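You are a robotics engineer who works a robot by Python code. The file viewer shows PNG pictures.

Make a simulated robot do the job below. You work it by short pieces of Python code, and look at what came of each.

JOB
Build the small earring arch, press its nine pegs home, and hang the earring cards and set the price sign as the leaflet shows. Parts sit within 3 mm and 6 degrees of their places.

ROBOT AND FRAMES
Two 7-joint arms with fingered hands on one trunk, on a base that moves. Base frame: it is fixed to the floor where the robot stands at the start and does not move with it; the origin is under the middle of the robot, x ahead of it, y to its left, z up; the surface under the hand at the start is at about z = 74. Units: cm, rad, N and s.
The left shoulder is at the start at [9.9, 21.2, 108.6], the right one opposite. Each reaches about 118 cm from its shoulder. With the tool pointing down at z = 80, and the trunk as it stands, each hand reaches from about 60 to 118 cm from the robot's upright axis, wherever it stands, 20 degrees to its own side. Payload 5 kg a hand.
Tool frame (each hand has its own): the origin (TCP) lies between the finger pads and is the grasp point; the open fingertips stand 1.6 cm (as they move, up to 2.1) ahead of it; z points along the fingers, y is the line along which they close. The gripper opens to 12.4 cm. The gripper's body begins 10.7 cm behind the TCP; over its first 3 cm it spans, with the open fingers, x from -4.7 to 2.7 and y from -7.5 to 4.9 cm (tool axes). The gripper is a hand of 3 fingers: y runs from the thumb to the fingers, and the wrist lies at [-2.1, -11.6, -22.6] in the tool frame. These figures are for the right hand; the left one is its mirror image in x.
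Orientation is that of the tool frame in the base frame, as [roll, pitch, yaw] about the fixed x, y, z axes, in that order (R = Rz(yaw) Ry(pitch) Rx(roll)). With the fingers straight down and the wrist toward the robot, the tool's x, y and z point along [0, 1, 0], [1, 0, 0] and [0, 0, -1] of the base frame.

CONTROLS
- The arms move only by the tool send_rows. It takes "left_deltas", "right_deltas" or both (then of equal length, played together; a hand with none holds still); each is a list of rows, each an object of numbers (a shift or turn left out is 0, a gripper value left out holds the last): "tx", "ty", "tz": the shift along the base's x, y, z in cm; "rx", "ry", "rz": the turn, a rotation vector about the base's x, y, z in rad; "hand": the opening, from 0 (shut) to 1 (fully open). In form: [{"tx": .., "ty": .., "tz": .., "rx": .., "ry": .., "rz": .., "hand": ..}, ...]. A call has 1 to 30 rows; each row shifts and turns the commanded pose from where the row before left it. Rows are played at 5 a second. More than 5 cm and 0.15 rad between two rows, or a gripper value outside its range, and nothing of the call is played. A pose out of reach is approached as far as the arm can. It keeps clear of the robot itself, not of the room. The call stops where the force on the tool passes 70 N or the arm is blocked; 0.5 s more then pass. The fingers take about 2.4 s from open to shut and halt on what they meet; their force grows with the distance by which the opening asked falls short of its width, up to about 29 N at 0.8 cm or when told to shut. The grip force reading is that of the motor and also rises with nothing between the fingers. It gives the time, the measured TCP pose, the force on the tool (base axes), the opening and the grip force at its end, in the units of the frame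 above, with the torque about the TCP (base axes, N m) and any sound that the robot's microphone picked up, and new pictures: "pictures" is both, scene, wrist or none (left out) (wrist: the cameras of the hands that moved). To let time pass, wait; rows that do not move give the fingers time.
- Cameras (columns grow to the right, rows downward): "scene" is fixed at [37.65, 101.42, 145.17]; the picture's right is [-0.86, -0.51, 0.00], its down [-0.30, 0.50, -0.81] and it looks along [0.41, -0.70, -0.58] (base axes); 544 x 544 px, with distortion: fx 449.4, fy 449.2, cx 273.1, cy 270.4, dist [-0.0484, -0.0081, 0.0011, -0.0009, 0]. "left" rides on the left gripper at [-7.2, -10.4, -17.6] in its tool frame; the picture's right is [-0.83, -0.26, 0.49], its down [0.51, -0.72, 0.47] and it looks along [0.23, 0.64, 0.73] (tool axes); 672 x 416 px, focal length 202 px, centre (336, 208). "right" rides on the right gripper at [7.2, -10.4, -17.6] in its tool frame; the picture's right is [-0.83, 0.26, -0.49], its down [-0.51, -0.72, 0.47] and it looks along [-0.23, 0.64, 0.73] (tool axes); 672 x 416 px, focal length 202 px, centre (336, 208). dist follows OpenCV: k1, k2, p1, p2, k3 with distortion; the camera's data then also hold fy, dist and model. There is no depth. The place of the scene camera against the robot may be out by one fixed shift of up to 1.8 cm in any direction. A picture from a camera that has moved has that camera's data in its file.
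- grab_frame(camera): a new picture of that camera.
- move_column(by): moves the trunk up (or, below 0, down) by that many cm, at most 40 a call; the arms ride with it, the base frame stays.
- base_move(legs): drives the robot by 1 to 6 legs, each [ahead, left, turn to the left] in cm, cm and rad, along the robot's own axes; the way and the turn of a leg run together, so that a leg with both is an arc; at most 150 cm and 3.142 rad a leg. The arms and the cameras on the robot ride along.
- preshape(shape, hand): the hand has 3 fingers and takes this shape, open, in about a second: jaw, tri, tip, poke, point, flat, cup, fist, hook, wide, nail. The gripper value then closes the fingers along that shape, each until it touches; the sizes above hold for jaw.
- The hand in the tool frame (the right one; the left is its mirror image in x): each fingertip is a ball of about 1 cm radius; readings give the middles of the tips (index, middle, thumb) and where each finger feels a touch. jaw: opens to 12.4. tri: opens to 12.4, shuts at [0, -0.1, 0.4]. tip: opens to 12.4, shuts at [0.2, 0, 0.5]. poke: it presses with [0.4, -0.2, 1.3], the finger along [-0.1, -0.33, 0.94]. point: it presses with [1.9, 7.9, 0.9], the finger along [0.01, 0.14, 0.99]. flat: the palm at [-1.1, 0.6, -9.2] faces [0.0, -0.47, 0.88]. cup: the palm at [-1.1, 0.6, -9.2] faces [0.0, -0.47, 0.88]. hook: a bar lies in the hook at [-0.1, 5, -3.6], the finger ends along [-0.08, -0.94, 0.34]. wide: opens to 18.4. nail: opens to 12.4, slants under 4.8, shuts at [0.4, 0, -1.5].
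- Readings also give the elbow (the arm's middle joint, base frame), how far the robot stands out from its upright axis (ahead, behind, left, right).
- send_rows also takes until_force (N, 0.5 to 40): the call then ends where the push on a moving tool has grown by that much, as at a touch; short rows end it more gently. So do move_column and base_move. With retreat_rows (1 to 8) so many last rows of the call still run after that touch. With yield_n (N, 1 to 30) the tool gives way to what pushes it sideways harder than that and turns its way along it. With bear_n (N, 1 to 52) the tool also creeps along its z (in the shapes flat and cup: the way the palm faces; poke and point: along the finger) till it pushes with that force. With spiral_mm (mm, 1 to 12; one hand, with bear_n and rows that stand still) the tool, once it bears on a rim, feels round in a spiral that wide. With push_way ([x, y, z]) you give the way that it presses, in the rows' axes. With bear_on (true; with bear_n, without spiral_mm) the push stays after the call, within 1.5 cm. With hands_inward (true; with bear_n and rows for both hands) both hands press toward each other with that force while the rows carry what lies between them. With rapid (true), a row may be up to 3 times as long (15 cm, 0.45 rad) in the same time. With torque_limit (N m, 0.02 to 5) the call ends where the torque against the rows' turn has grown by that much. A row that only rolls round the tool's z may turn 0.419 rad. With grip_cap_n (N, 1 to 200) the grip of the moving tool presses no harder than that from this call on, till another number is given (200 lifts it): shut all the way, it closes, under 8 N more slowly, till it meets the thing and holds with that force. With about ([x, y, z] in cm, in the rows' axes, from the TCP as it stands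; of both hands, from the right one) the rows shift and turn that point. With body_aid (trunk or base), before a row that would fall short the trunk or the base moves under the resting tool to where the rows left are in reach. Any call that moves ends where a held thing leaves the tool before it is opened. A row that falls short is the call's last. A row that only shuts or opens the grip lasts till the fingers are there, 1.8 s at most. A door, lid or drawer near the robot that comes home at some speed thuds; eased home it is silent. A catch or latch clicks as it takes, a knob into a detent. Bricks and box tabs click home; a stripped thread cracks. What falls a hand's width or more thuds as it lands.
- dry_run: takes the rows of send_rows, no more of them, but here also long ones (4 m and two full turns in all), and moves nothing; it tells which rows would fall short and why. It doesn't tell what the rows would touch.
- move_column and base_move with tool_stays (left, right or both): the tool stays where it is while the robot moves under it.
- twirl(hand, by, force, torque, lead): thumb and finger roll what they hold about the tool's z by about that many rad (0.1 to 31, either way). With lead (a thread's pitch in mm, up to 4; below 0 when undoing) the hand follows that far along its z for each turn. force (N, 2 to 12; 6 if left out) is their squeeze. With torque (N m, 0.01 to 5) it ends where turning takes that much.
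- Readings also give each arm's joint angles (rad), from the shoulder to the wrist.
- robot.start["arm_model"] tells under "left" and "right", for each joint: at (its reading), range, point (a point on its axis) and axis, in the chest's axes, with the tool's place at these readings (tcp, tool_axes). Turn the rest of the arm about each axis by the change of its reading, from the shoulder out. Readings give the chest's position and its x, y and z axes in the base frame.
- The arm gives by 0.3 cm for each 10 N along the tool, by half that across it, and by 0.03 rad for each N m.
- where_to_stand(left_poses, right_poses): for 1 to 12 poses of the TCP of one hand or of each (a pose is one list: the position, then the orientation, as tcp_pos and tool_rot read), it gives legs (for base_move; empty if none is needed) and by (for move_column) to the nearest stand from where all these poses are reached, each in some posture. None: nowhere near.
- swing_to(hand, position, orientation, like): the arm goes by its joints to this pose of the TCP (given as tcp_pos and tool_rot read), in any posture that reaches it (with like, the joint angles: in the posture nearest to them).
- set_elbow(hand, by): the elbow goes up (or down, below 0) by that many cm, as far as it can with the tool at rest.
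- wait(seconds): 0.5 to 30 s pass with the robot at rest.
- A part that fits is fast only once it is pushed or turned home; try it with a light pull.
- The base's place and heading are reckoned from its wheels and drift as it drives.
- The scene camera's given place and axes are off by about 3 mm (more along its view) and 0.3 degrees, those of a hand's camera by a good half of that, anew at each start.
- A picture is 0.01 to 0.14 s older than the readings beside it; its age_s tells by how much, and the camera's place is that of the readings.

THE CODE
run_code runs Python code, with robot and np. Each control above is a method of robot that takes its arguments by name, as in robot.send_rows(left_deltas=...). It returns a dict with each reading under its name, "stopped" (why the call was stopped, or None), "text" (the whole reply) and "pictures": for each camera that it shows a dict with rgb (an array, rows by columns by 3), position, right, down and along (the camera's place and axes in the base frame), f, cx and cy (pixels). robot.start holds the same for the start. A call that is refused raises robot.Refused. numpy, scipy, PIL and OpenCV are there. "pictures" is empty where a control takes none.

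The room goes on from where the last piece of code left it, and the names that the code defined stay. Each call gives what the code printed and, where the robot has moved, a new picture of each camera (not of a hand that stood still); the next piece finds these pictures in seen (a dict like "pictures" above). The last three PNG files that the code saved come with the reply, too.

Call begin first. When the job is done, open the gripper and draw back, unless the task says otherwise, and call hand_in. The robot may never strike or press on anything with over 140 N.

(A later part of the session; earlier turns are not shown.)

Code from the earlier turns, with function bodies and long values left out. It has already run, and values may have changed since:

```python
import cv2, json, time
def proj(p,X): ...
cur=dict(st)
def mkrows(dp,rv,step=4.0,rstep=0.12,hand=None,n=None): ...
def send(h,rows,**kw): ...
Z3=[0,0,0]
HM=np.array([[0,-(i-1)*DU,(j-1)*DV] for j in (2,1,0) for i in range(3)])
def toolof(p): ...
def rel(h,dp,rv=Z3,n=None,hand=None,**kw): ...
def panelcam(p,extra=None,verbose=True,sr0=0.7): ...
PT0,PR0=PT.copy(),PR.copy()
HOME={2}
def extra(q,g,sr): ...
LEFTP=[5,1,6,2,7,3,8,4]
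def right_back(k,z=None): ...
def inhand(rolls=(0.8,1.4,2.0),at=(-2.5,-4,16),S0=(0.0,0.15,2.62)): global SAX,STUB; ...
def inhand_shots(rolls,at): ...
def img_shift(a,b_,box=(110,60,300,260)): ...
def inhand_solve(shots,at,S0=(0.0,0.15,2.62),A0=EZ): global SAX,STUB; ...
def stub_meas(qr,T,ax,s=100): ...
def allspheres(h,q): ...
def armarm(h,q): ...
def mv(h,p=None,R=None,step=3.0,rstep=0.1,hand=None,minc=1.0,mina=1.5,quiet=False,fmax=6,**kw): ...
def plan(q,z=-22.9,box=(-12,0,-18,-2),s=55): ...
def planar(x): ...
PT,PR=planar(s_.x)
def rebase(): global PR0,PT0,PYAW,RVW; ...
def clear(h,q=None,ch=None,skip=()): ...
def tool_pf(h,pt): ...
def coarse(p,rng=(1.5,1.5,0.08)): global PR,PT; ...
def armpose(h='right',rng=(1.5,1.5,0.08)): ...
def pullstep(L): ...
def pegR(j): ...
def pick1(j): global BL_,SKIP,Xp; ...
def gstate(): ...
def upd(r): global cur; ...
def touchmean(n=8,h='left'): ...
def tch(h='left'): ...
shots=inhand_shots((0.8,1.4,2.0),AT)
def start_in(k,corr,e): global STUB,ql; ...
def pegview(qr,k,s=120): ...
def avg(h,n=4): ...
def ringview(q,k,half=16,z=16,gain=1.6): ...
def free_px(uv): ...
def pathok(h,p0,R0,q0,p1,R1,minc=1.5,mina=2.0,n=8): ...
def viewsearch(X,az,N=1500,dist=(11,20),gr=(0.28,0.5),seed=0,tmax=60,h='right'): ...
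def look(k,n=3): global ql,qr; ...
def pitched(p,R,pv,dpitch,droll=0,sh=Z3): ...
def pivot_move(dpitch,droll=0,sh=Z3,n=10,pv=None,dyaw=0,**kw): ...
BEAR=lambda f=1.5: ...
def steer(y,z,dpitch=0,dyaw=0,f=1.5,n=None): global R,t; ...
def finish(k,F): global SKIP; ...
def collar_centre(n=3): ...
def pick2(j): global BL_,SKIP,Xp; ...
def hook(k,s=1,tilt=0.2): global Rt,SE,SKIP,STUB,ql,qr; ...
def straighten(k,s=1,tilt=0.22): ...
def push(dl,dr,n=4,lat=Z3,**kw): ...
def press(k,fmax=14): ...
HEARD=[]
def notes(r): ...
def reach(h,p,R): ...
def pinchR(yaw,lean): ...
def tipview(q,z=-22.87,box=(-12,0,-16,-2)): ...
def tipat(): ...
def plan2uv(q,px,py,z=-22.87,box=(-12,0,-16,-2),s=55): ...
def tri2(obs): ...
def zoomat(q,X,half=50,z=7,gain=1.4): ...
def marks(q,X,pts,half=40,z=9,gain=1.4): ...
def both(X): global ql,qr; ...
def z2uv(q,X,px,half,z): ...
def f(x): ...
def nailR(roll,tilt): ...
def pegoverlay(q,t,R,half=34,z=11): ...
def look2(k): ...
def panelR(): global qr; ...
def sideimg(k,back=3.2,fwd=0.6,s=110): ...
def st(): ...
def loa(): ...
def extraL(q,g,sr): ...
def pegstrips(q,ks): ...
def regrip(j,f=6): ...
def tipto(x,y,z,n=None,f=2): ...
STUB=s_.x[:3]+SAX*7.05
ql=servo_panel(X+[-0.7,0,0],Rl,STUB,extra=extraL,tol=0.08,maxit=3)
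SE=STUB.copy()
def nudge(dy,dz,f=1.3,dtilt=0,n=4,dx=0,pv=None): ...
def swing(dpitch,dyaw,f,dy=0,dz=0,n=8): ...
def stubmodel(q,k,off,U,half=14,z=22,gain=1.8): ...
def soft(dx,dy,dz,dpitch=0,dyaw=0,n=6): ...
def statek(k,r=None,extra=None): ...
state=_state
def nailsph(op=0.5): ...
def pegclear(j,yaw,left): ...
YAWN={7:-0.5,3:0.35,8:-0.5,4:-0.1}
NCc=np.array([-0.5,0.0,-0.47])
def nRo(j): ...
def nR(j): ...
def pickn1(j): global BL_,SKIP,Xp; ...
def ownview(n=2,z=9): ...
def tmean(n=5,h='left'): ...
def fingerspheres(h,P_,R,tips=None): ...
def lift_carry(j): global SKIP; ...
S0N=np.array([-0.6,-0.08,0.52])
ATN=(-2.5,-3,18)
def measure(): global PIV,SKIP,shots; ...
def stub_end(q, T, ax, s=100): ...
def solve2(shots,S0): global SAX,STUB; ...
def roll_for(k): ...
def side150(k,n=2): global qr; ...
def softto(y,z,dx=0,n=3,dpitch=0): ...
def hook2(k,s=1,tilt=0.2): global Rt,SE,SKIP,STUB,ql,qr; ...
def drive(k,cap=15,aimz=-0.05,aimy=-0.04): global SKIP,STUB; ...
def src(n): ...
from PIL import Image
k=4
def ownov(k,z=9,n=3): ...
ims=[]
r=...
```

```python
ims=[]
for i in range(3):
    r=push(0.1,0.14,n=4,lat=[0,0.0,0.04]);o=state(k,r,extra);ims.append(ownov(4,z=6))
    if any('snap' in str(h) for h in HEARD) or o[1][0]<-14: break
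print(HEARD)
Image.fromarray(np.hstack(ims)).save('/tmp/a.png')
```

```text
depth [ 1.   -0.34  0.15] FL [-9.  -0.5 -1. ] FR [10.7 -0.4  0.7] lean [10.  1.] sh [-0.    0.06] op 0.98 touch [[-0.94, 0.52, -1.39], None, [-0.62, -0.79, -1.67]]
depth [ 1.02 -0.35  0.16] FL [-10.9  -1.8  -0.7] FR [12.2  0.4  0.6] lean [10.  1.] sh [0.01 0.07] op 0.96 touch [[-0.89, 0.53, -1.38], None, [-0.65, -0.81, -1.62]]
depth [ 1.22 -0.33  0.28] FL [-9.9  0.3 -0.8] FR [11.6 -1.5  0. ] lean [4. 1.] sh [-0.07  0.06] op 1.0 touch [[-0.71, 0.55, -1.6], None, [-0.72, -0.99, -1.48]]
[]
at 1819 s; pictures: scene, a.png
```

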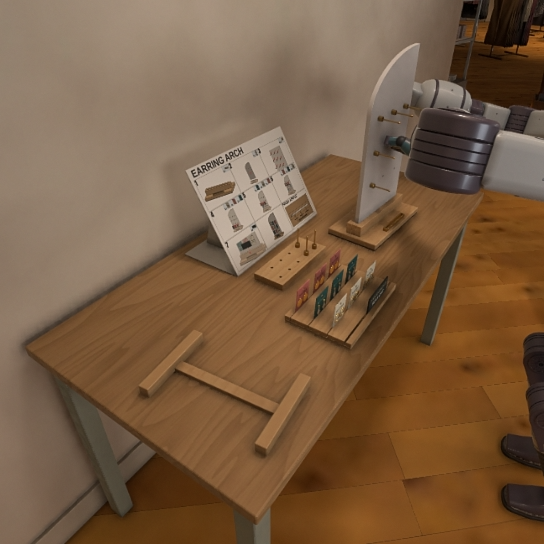

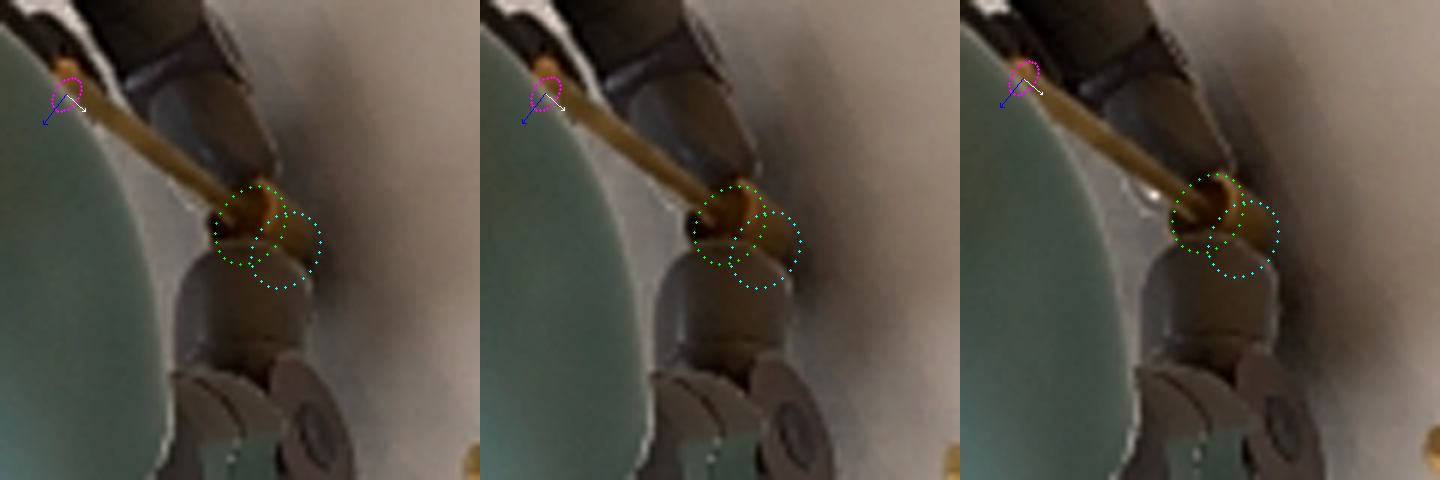

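```python
ims=[]
for i in range(3):
    r=push(0.09,0.12,n=4);o=state(k,r,extra);ims.append(ownov(4,z=6))
    if any('snap' in str(h) for h in HEARD) or o[1][0]<-14: break
print(HEARD)
Image.fromarray(np.hstack(ims)).save('/tmp/a.png')
```

```text
depth [ 1.23 -0.31  0.27] FL [-11.2  -0.2  -1.9] FR [12.9  1.3  0.6] lean [5. 1.] sh [-0.03  0.06] op 1.0 touch [[-0.69, 0.48, -1.6], None, [-0.69, -1.0, -1.47]]
depth [ 1.23 -0.28  0.23] FL [-11.5  -1.6  -0.7] FR [13.7 -0.7 -0.2] lean [4. 0.] sh [-0.05  0.06] op 1.0 touch [[-0.65, 0.55, -1.64], None, [-0.56, -1.04, -1.43]]
depth [ 1.24 -0.26  0.18] FL [-14.3   0.4  -1.1] FR [15.   1.9 -0.5] lean [6. 0.] sh [-0.08  0.14] op 1.0 touch [[-0.73, 0.62, -1.61], None, [-0.64, -1.03, -1.45]]
[]
at 1824 s; pictures: scene, a.png
```

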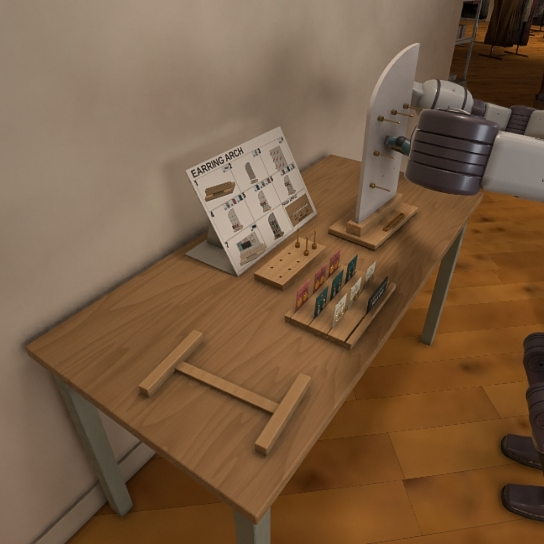

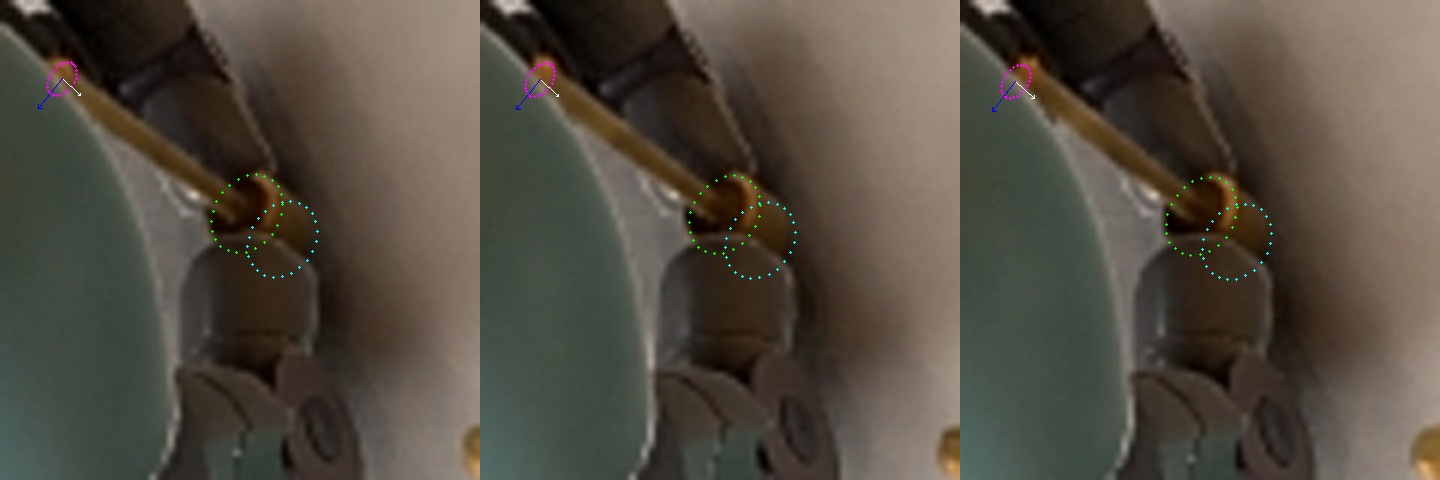

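```python
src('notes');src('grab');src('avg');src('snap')
t,R=toolof(ql)
print(STUB,SE,[ (t+R@np.array(f)-HM[4]).round(2) for f in cur['left_fingertips']],cur['left_fingertips'],t-HM[4])
print(r['text'])
```

```text
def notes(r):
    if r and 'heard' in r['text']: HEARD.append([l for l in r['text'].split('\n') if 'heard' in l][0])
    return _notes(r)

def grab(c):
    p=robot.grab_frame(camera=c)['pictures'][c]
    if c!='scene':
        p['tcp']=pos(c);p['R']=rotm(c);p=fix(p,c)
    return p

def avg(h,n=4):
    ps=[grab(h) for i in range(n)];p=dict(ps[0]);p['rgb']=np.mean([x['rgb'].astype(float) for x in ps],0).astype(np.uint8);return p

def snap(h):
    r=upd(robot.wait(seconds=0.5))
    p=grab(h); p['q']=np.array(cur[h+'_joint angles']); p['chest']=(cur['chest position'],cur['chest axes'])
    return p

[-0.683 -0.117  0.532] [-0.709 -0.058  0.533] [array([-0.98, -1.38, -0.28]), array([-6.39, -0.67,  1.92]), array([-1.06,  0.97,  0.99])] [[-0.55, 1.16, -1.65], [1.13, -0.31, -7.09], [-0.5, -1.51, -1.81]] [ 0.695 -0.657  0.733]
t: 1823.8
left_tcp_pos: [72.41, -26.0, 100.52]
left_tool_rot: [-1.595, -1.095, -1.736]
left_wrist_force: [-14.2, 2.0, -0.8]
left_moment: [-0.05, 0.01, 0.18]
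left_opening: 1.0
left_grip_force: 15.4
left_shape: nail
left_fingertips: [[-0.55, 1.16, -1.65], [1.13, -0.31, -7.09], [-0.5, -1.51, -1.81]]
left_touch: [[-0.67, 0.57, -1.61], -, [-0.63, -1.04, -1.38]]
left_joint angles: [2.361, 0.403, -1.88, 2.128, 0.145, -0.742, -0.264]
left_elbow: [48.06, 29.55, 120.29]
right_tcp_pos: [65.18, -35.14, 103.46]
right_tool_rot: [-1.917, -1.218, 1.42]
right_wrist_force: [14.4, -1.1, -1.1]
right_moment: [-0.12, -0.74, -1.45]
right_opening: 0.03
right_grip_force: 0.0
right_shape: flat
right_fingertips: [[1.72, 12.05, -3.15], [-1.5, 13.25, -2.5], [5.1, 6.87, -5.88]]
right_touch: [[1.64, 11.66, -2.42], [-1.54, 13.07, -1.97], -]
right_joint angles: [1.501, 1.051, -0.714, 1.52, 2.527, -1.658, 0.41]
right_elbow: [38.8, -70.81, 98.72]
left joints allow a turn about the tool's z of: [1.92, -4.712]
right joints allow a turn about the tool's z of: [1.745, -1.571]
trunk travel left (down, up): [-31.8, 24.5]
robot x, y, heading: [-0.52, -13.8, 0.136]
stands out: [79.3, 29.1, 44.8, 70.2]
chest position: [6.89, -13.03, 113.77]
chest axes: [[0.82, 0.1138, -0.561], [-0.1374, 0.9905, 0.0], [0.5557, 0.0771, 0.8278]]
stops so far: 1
at 1824 s; pictures: none, as the robot has not moved
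```

```python
f=14.3
r=push(-0.062*f,-0.095*f,n=10);o=state(k,r,extra)
ims=[ownov(4,z=6)]
r=push(-0.05,-0.6,n=4);o=state(k,r,extra);ims.append(ownov(4,z=6))
print(HEARD)
Image.fromarray(np.hstack(ims)).save('/tmp/a.png')
```

```text
depth [ 1.14 -0.22  0.18] FL [-2.3 -0.7 -1.1] FR [ 3.4 -0.8 -0.1] lean [-5.  1.] sh [-0.15  0.25] op 0.8 touch [[-0.66, 0.54, -1.44], None, [-0.52, -0.72, -1.63]]
depth [ 1.13 -0.22  0.22] FL [ 0.1  0.1 -3.5] FR [ 0.5  0.4 -0.6] lean [-4.  1.] sh [-0.12  0.11] op 0.77 touch [[-0.79, 0.45, -1.29], None, [-0.46, -0.8, -1.65]]
[]
at 1829 s; pictures: scene, right, a.png
```

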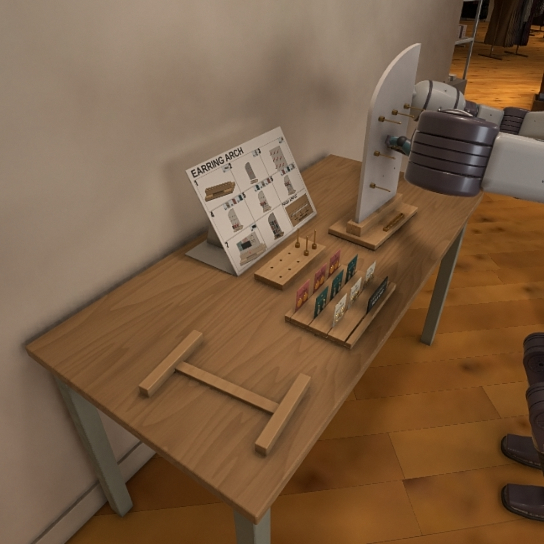

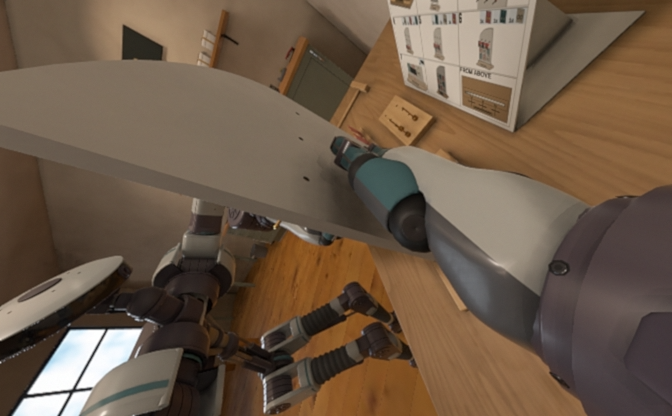

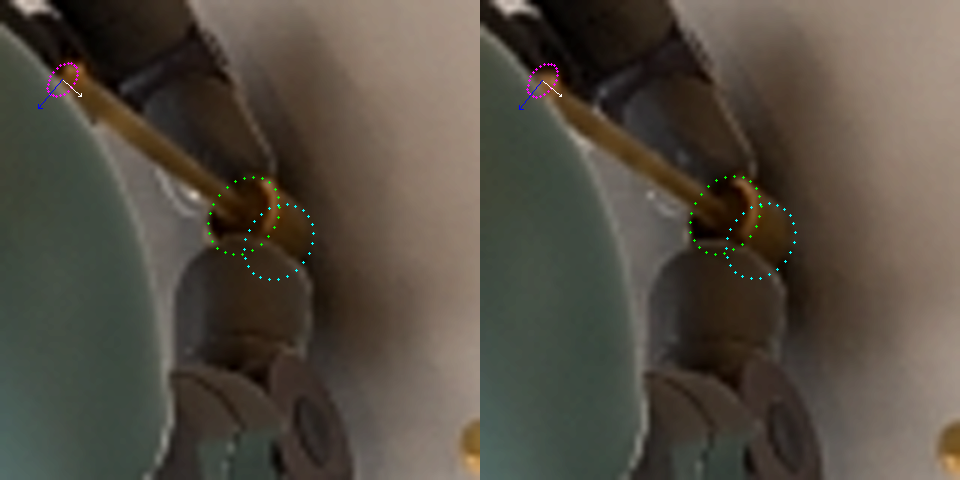

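```python
r=push(0,0,n=3,lat=[0,0.05,-0.14]);o=state(k,r,extra)
r=send('left',[dict(hand=0.16),{},{}]);notes(r);o=state(k,r,extra)
ims=[ownov(4,z=6)]
t,R=toolof(ql);F=[t+R@np.array(f)-HM[4] for f in cur['left_fingertips']];mid=(F[0]+F[2])/2;print(np.round(F,2),mid)
print(HEARD)
Image.fromarray(np.hstack(ims)).save('/tmp/a.png')
```

```text
depth [ 1.12 -0.21  0.2 ] FL [ 1.3 -2.  -1.8] FR [1.1 0.2 1.2] lean [-5.  2.] sh [-0.28  0.19] op 0.77 touch [[-0.73, 0.56, -1.37], None, [-0.49, -0.77, -1.58]]
depth [ 1.01 -0.14  0.22] FL [-1.   0.1 -0.2] FR [-0.1  0.1  0.9] lean [-1.  3.] sh [-0.09  0.09] op 2.09 touch None
[[-1.01 -2.12 -0.61]
 [-5.25 -0.59  2.07]
 [-0.98  1.52  1.52]] [-0.996 -0.302  0.457]
[]
at 1832 s; pictures: scene, left, a.png
```

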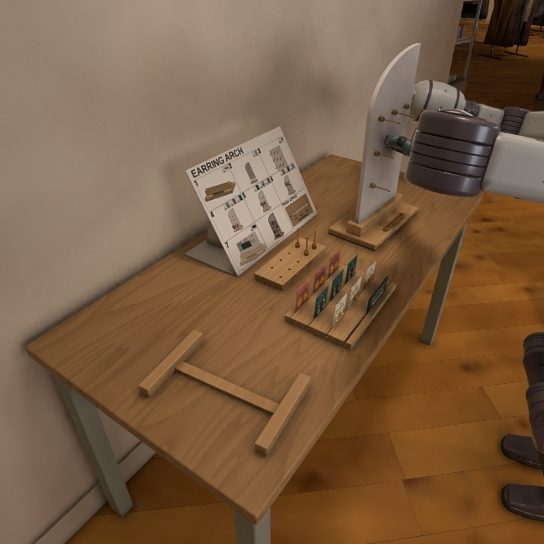

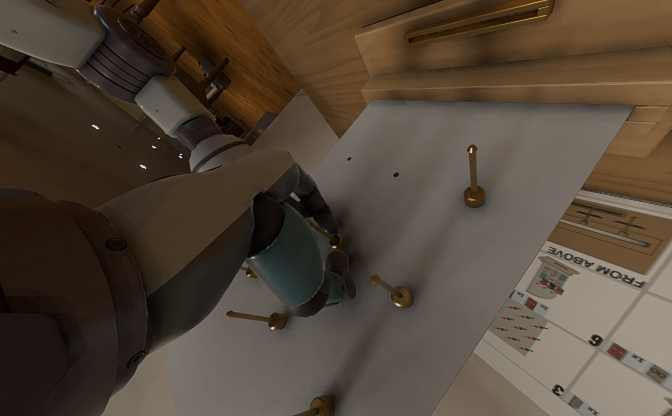

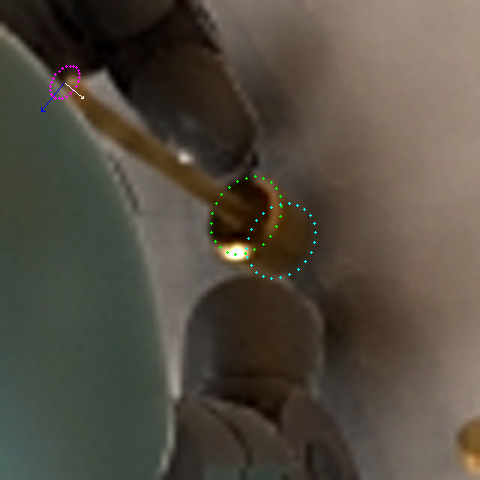

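```python
r=push(-0.6,0,n=5,lat=[0,0.22,-0.33]);o=state(k,r,extra)
r=send('left',[dict(hand=0.0),{},{},{},{}],grip_cap_n=6);notes(r);o=state(k,r,extra)
t,R=toolof(ql);F=[t+R@np.array(f)-HM[4] for f in cur['left_fingertips']];mid=(F[0]+F[2])/2;print(np.round(F,2),mid)
ims=[ownov(4,z=6)]
print(HEARD)
Image.fromarray(np.hstack(ims)).save('/tmp/a.png')
```

```text
depth [ 0.87  0.02 -0.12] FL [ 0.6 -0.1  0.3] FR [-0.2 -0.   0.2] lean [-23.   2.] sh [-0.57  0.18] op 2.1 touch None
depth [ 0.92 -0.01 -0.13] FL [-0.4 -1.8 -0.5] FR [ 0.  -0.4 -0.7] lean [-26.   1.] sh [-0.62  0.18] op 0.93 touch [[-0.65, 0.61, -1.49], None, [-0.44, -0.7, -1.72]]
[[-1.1  -1.17 -0.6 ]
 [-6.64 -0.57  1.96]
 [-1.23  1.28  1.03]] [-1.164  0.057  0.218]
[]
at 1836 s; pictures: scene, left, a.png
```

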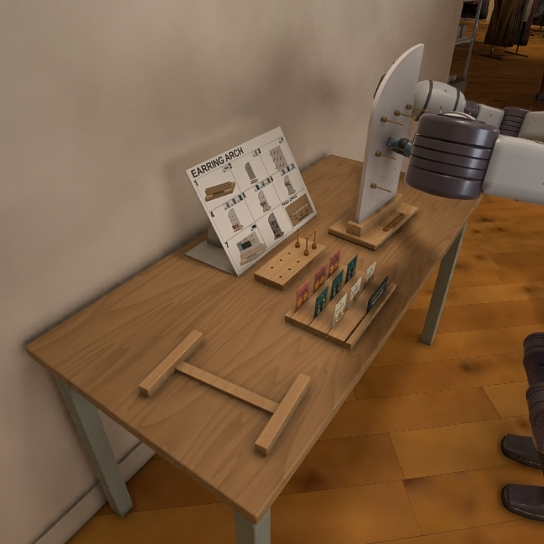

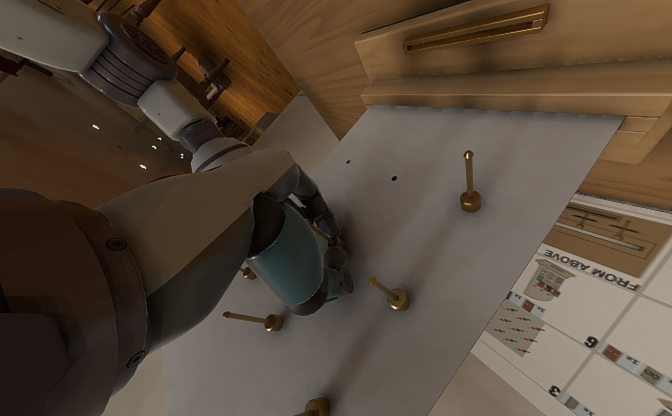

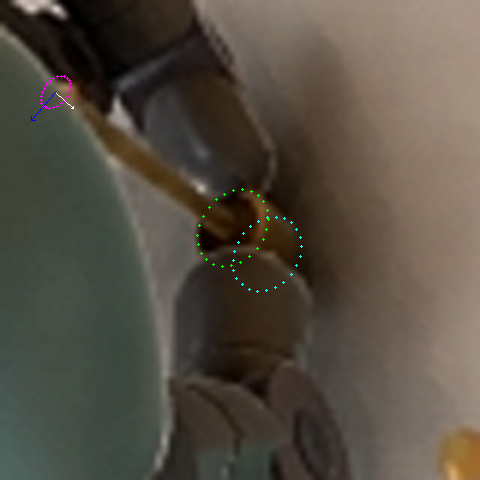

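```python
ims=[]
for i in range(3):
    r=push(-0.15,0,n=4,lat=[0,-0.04 if i==0 else 0,0]);o=state(k,r,extra);ims.append(ownov(4,z=6))
    if o[1][0]>1.8: break
print(HEARD)
Image.fromarray(np.hstack(ims)).save('/tmp/a.png')
```

```text
depth [ 0.89  0.02 -0.15] FL [ 0.7 -2.3 -0.5] FR [0.2 0.2 0.7] lean [-28.   1.] sh [-0.69  0.09] op 0.9 touch [[-0.58, 0.61, -1.42], None, [-0.35, -0.79, -1.62]]
depth [ 0.78  0.02 -0.15] FL [ 2.7 -0.7  0.8] FR [ 0.3 -0.5  0.4] lean [-29.  -2.] sh [-0.67  0.01] op 0.81 touch [[-0.62, 0.57, -1.38], None, [-0.47, -0.86, -1.54]]
[]
at 1839 s; pictures: scene, a.png
```

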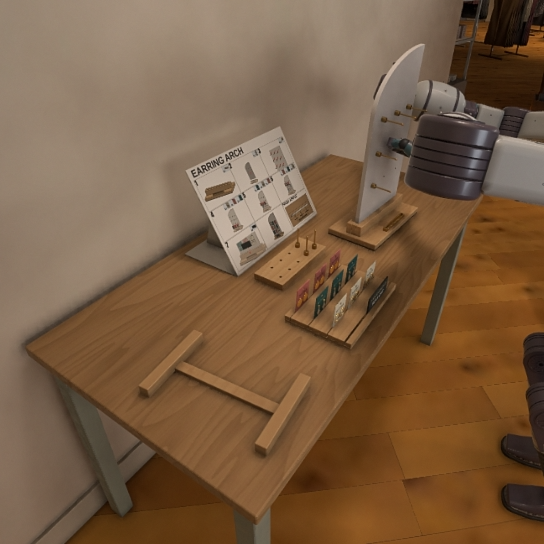

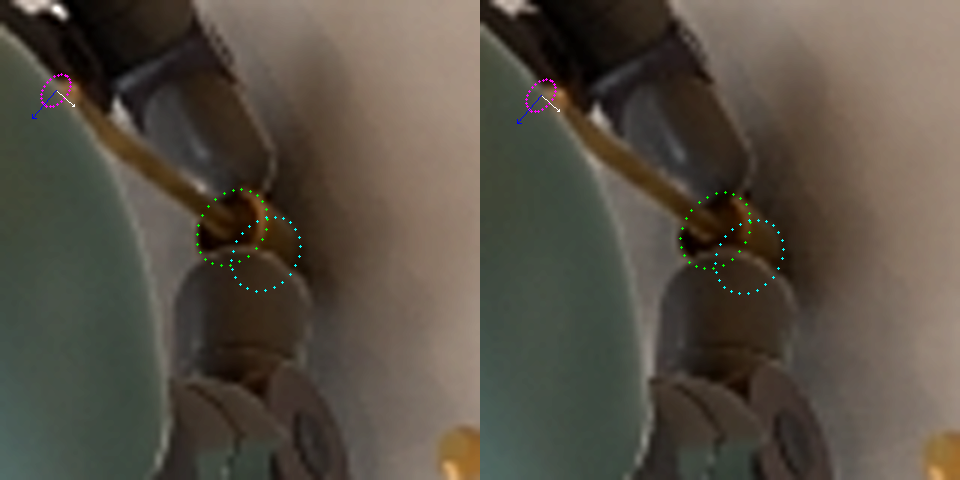

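```python
r=push(0.15,0,n=3);r=send('left',[dict(hand=0.16),{},{}]);notes(r)
r=push(-1.25,0,n=6,lat=[0,0,0.0]);o=state(k,r,extra)
r=send('left',[dict(hand=0.0),{},{},{},{}],grip_cap_n=5);notes(r);o=state(k,r,extra)
t,R=toolof(ql);F=[t+R@np.array(f)-HM[4] for f in cur['left_fingertips']];mid=(F[0]+F[2])/2;print(np.round(F,2),mid)
ims=[ownov(4,z=6)]
r=send('left',mkrows(PR0[:,0]*1.6,Z3,n=16),until_force=2.0);print(r['stopped']);o=state(k,r,extra)
t,R=toolof(ql);F=[t+R@np.array(f)-HM[4] for f in cur['left_fingertips']];mid=(F[0]+F[2])/2;print(np.round(F,2),mid)
ims.append(ownov(4,z=6))
print(HEARD)
Image.fromarray(np.hstack(ims)).save('/tmp/a.png')
```

```text
depth [-0.47  0.04 -0.16] FL [-0.3 -0.7 -0.4] FR [0.7 0.  0.7] lean [-27.   0.] sh [-0.65  0.13] op 1.89 touch None
depth [-0.46  0.02 -0.17] FL [ 0.6 -0.9  0.5] FR [0.2 0.7 0.2] lean [-27.   0.] sh [-0.66  0.13] op 0.01 touch [[-0.6, 0.12, -1.42], None, [-0.43, -0.28, -1.73]]
[[-2.41 -0.77 -0.53]
 [-7.79 -0.46  1.91]
 [-2.56  0.85  0.85]] [-2.485  0.037  0.161]
STOP stopped in row 15 (left hand): the force on the tool changed by as much as was asked; the commanded pose now lies on the row's line, as far along as the tool got
stopped in row 15 (left hand): the force on the tool changed by as much as was asked; the commanded pose now lies on the row's line, as far along as the tool got
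depth [-0.37 -0.05 -0.14] FL [-1.2  0.2  0.7] FR [ 0.6  0.4 -0.4] lean [23.  1.] sh [0.45 0.09] op 0.01 touch [[-0.57, 0.0, -1.51], None, [-0.52, -0.37, -1.67]]
[[-2.3  -0.84 -0.6 ]
 [-7.8  -0.53  1.58]
 [-2.59  0.84  0.63]] [-2.444 -0.003  0.018]
[]
at 1851 s; pictures: scene, left, a.png
```

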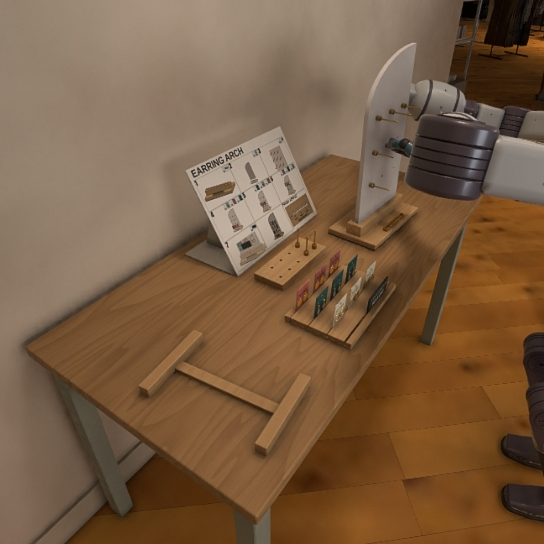

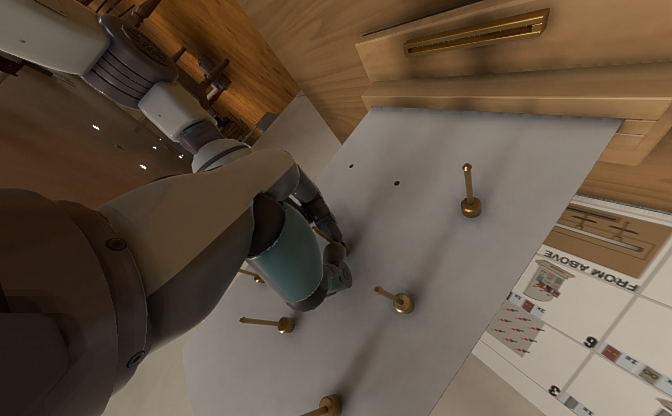

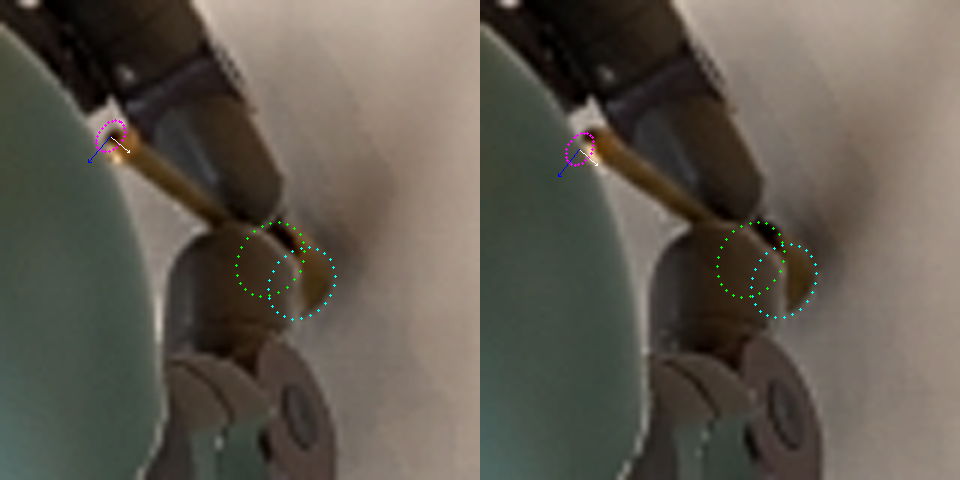

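```python
r=send('right',mkrows(PR@np.array([-1.2,0,0]),Z3,n=18),until_force=1.5);print(r['stopped'] is not None);o=state(k,r,extra)
ims=[]
for i in range(9):
    r=push(0.15 if o[1][0]>-9 else 0.1,0.2 if o[1][0]>-9 else 0.13,n=4);o=state(k,r,extra)
    if any('snap' in str(h) for h in HEARD) or o[1][0]<-12.5: break
t,R=toolof(ql);F=[t+R@np.array(f)-HM[4] for f in cur['left_fingertips']];mid=(F[0]+F[2])/2;print(np.round(F,2),mid)
print(HEARD)
Image.fromarray(ownov(4,z=7)).save('/tmp/a.png')
```

```text
STOP stopped in row 7 (right hand): the force on the tool changed by as much as was asked; the commanded pose now lies on the row's line, as far along as the tool got
True
depth [-0.37 -0.05 -0.13] FL [-1.1 -1.   0.8] FR [1.5 0.  0.7] lean [19.  0.] sh [0.28 0.03] op 0.01 touch [[-0.62, 0.02, -1.46], None, [-0.46, -0.33, -1.71]]
depth [-0.31 -0.08 -0.14] FL [-3.   0.2 -0.3] FR [ 3.3  1.2 -0.2] lean [19. -2.] sh [0.35 0.07] op 0.01 touch [[-0.7, -0.06, -1.51], None, [-0.43, -0.38, -1.65]]
depth [-0.26 -0.07 -0.15] FL [-4.5 -1.3  0.2] FR [5.1 1.1 0.2] lean [19. -0.] sh [0.34 0.16] op 0.02 touch [[-0.57, -0.07, -1.53], None, [-0.5, -0.28, -1.69]]
depth [-0.17 -0.13 -0.16] FL [-7.5  0.2  1.7] FR [ 8.1 -0.7  0.4] lean [23. -0.] sh [0.45 0.12] op 0.11 touch [[-0.6, -0.02, -1.23], None, [-0.41, -0.42, -1.63]]
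depth [-0.13 -0.14 -0.18] FL [-9.8  0.3  1. ] FR [ 9.9  0.5 -1.3] lean [22. -0.] sh [0.41 0.11] op 0.12 touch [[-0.76, -0.01, -1.3], None, [-0.42, -0.38, -1.57]]
depth [-0.01 -0.15 -0.19] FL [-11.9  -0.4   1.2] FR [11.4  1.5 -0.6] lean [22.  1.] sh [0.39 0.09] op 0.15 touch [[-0.86, -0.04, -1.24], None, [-0.37, -0.43, -1.39]]
  ! heard: snap
[[-2.19 -0.79 -0.62]
 [-7.44 -0.62  1.56]
 [-2.23  0.74  0.6 ]] [-2.21  -0.028 -0.013]
['heard: snap']
at 1862 s; pictures: scene, right, left, a.png
```

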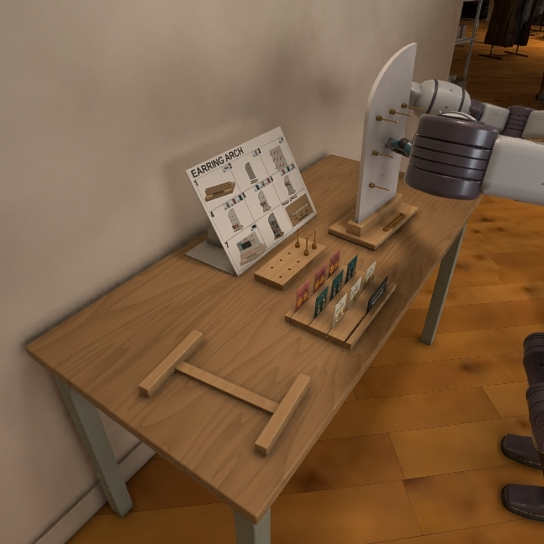

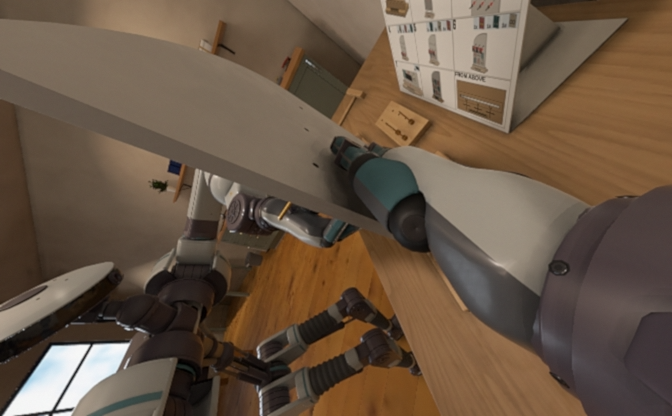

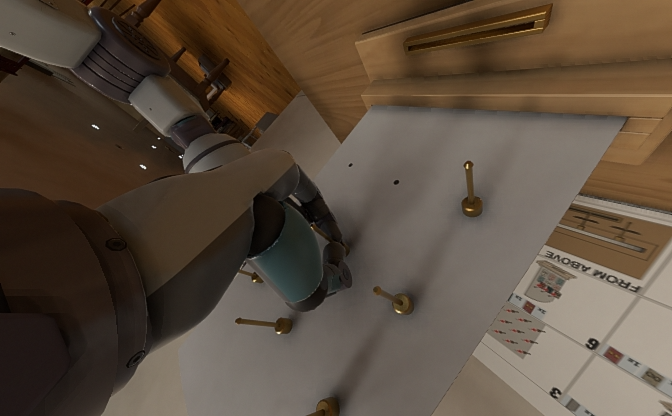

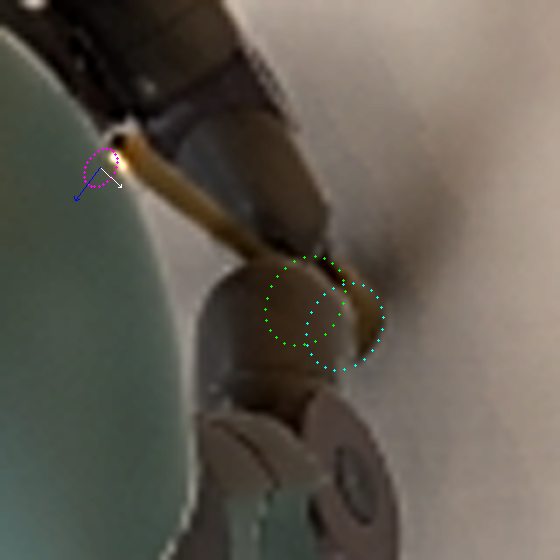

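```python
im=finish(4,o[1][0]);Image.fromarray(im).save('/tmp/a.png');print(HOME,LEFTP,cur['t'],cur['left_elbow'])
```

```text
depth [-0.15 -0.11 -0.16] FL [-2.3 -1.1  0.9] FR [3.  1.  0.3] lean [14.  2.] sh [0.11 0.05] op 0.01 touch [[-0.66, -0.05, -1.36], None, [-0.48, -0.39, -1.6]]
depth [-0.24 -0.11 -0.16] FL [-0.8 -0.  -0.8] FR [-0.  -0.4  0.2] lean [16.  1.] sh [0.25 0.14] op 0.01 touch [[-0.57, 0.01, -1.3], None, [-0.55, -0.28, -1.65]]
right holes [5, 7, 8] res 0.38 [-0.003  0.006  0.011] [-0.2  0.7 -0.5]
arch off home [-0.349 -0.301] yaw 0.016 [3, 4, 'L14', 'R13']
{0, 1, 2, 3, 4, 6} [3, 8, 4] 1879.2 [47.34, 31.64, 119.59]
at 1879 s; pictures: scene, right, left, a.png
```

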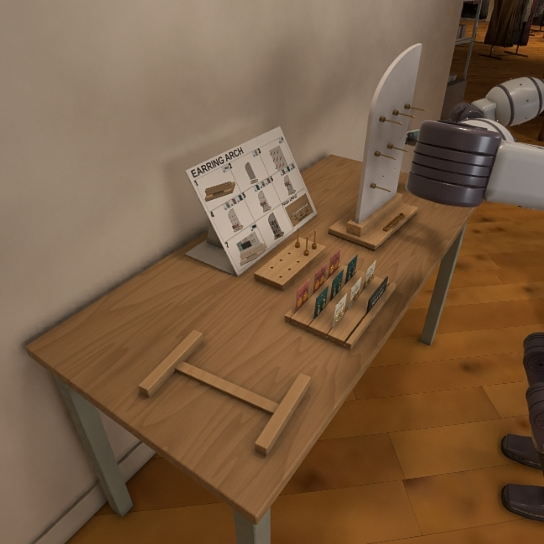

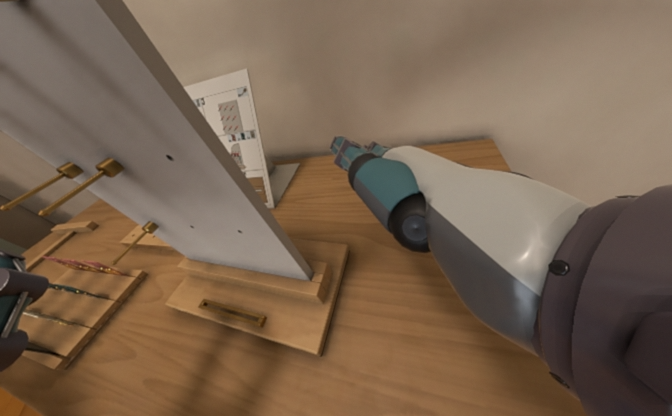

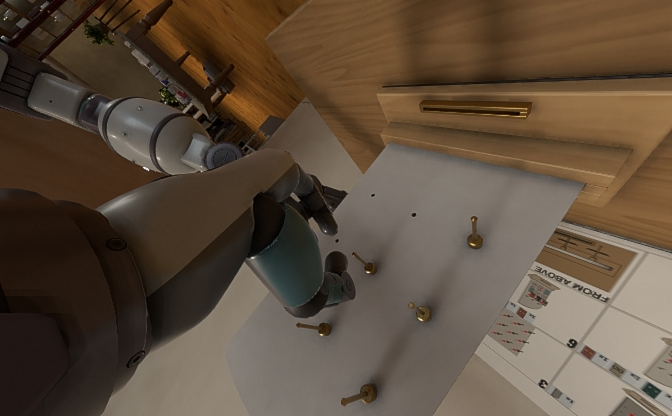

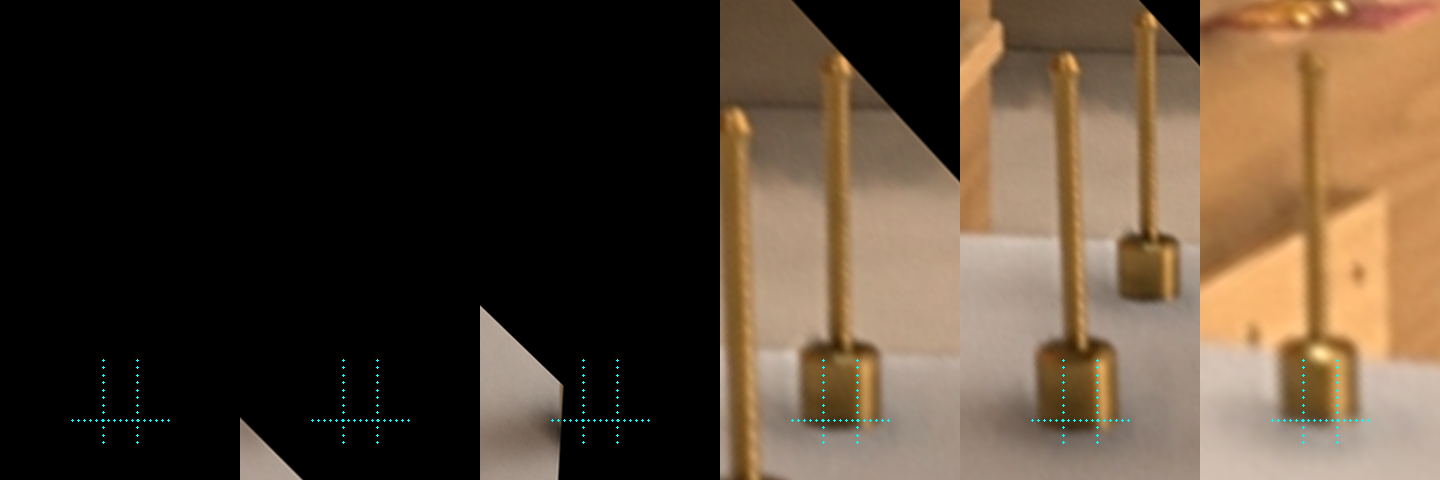

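```python
print(YAWN,ATN,S0N,NCc)
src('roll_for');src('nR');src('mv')
q=pickn1(3);print(cur['t'],cur['left_elbow'])
Image.fromarray(ownview()).save('/tmp/a.png')
```

```text
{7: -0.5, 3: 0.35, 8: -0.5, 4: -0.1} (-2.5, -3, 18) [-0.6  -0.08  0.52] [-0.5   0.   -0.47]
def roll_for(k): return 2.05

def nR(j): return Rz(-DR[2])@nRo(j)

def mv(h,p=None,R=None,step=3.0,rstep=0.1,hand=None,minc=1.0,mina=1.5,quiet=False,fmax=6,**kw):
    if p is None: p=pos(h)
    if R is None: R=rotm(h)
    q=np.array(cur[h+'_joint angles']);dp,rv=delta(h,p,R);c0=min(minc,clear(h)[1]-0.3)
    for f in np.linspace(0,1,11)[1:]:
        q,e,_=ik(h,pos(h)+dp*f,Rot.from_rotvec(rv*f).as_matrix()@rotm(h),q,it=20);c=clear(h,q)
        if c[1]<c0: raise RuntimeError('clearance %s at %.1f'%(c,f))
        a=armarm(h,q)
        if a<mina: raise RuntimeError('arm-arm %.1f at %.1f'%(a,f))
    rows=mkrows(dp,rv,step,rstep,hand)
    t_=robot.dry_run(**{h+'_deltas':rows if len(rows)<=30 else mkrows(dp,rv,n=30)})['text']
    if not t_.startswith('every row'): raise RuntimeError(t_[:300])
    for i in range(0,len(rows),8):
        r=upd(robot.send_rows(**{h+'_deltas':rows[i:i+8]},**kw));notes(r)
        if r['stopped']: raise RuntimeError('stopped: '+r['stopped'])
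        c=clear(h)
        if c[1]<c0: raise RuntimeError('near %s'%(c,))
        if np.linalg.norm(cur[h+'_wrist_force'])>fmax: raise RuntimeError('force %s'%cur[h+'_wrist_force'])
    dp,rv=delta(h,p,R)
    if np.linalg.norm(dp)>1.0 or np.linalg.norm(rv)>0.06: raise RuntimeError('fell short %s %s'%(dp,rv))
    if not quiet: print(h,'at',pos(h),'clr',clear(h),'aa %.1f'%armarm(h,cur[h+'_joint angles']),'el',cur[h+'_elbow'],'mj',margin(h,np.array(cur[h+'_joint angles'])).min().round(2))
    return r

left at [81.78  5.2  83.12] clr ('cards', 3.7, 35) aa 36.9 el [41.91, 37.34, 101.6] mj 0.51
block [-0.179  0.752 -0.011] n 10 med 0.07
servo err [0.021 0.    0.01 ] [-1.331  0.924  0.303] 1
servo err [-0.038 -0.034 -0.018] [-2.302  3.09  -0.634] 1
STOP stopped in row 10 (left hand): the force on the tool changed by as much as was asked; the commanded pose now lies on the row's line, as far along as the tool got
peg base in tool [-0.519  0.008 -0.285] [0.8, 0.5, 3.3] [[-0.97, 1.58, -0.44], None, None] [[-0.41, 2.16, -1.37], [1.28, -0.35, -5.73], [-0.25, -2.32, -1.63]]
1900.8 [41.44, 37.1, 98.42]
at 1901 s; pictures: scene, left, a.png
```

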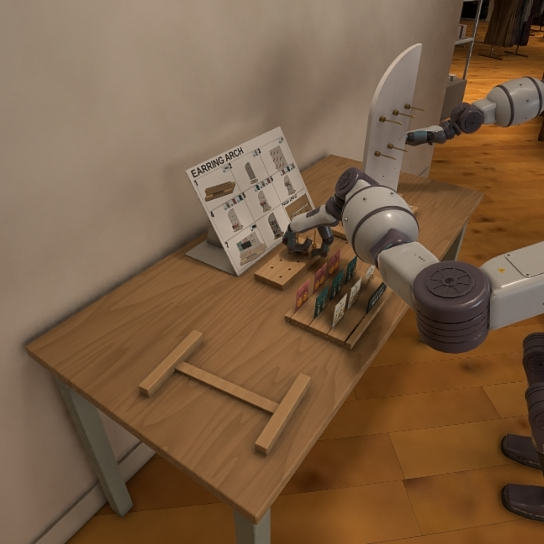

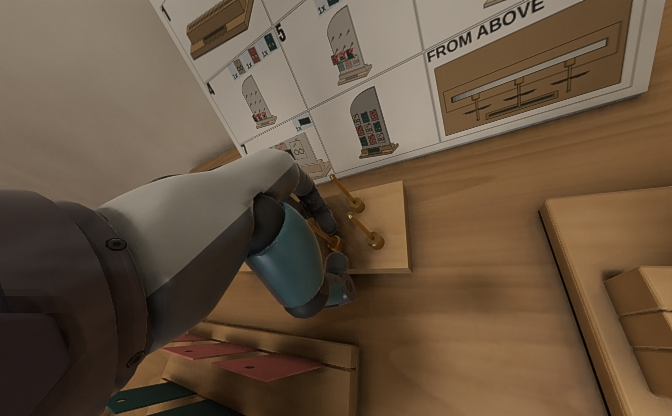

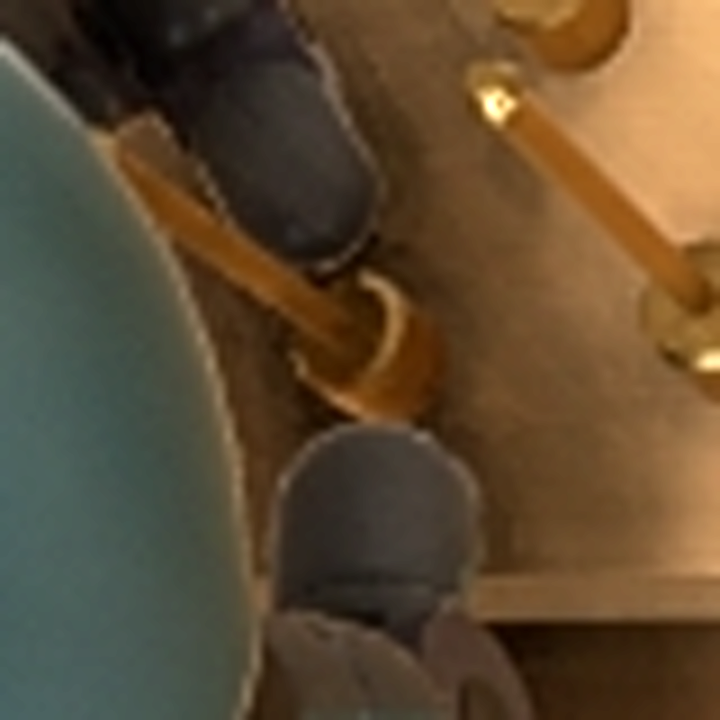

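```python
r=send('left',[dict(hand=0),{},{},{},{}],grip_cap_n=5,bear_n=2.5);notes(r);ims=[ownview(z=6)]
r=rel('left',[0,0,0.7],n=4);tmean(3)
r=send('left',[dict(hand=0),{},{}],grip_cap_n=9);r=rel('left',[0,0,0.7],n=4);tmean(3);ims.append(ownview(z=6))
print(cur['left_wrist_force'])
Image.fromarray(np.hstack(ims)).save('/tmp/a.png')
```

```text
1906 [[-0.45, 0.62, -1.42], [-0.4, -0.83, -1.59]] 3 0.93 5.2 [-0.64, 1.32, -1.47] [-0.34, -1.73, -1.74]
1909 [[-0.41, 0.48, -1.35], [-0.4, -0.81, -1.55]] 3 0.75 9.4 [-0.64, 1.24, -1.44] [-0.28, -1.55, -1.54]
[0.1, -0.3, -0.8]
at 1909 s; pictures: scene, left, a.png
```

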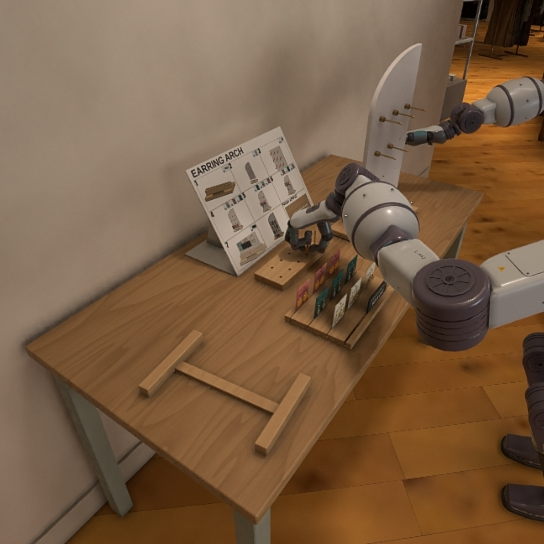

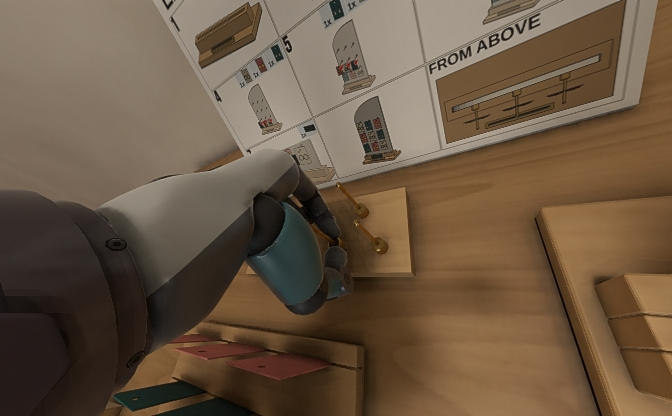

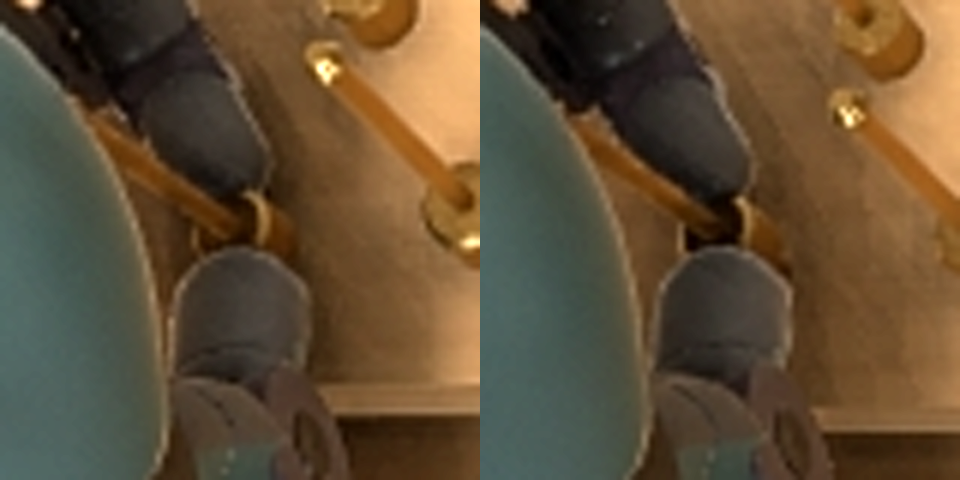

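```python
lift_carry(3);tmean(2)
try:
    im=measure()
except Exception as e: print('measure',e)
im=solve2(shots,S0N);tmean(2)
Image.fromarray(im).save('/tmp/a.png');Image.fromarray(ownview(z=6)).save('/tmp/b.png');print(cur['left_elbow'],cur['t'])
```

```text
left [81.6   5.09 83.95] F [0.4, 0.1, -0.4] M [0.0, -0.02, 0.0] op 0.75 g 8.7 touch [[-0.5, 0.52, -1.43], None, [-0.46, -0.78, -1.56]] tips [[-0.64, 1.24, -1.44], [1.28, -0.26, -7.22], [-0.28, -1.55, -1.54]]
left at [ 66.15  -2.18 109.71] clr ('peg0', 10.8, 24) aa 40.1 el [24.06, 50.4, 98.57] mj 0.12
[[-0.51, 0.48, -1.44], None, [-0.37, -0.75, -1.58]]
1921 [[-0.48, 0.5, -1.42], [-0.43, -0.84, -1.6]] 2 0.75 8.9 [-0.64, 1.24, -1.44] [-0.21, -1.62, -1.7]
[1, 2, 'L18', 'R20'] [[-0.5, 0.54, -1.35], None, [-0.35, -0.82, -1.6]]
[1, 2, 'L19', 'R20'] [[-0.53, 0.53, -1.44], None, [-0.41, -0.76, -1.6]]
[1, 2, 'L14', 'R20'] [[-0.51, 0.5, -1.44], None, [-0.35, -0.79, -1.59]]
shifts [[-0.0, -0.0], [0.22, -0.1], [0.11, 0.13]] STUB [-1.024  0.371 -0.115] res [-0.191 -0.077  0.312  0.018 -0.184  0.059] ax [0.084 0.114 0.99 ] slopes [0.112 0.206 0.03 ] w [0.56 0.86 0.55]
1933.2
STUB [-0.543 -0.216  0.353] ax [ 0.059 -0.075  0.995] res [ 0.002  0.032 -0.001 -0.008  0.004 -0.024] w [0.56 0.56 0.56]
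1934 [[-0.49, 0.58, -1.42], [-0.35, -0.79, -1.58]] 2 0.76 8.6 [-0.53, 1.2, -1.42] [-0.21, -1.62, -1.7]
[43.68, 29.75, 132.62] 1934.2
at 1934 s; pictures: scene, right, left, a.png, b.png
```

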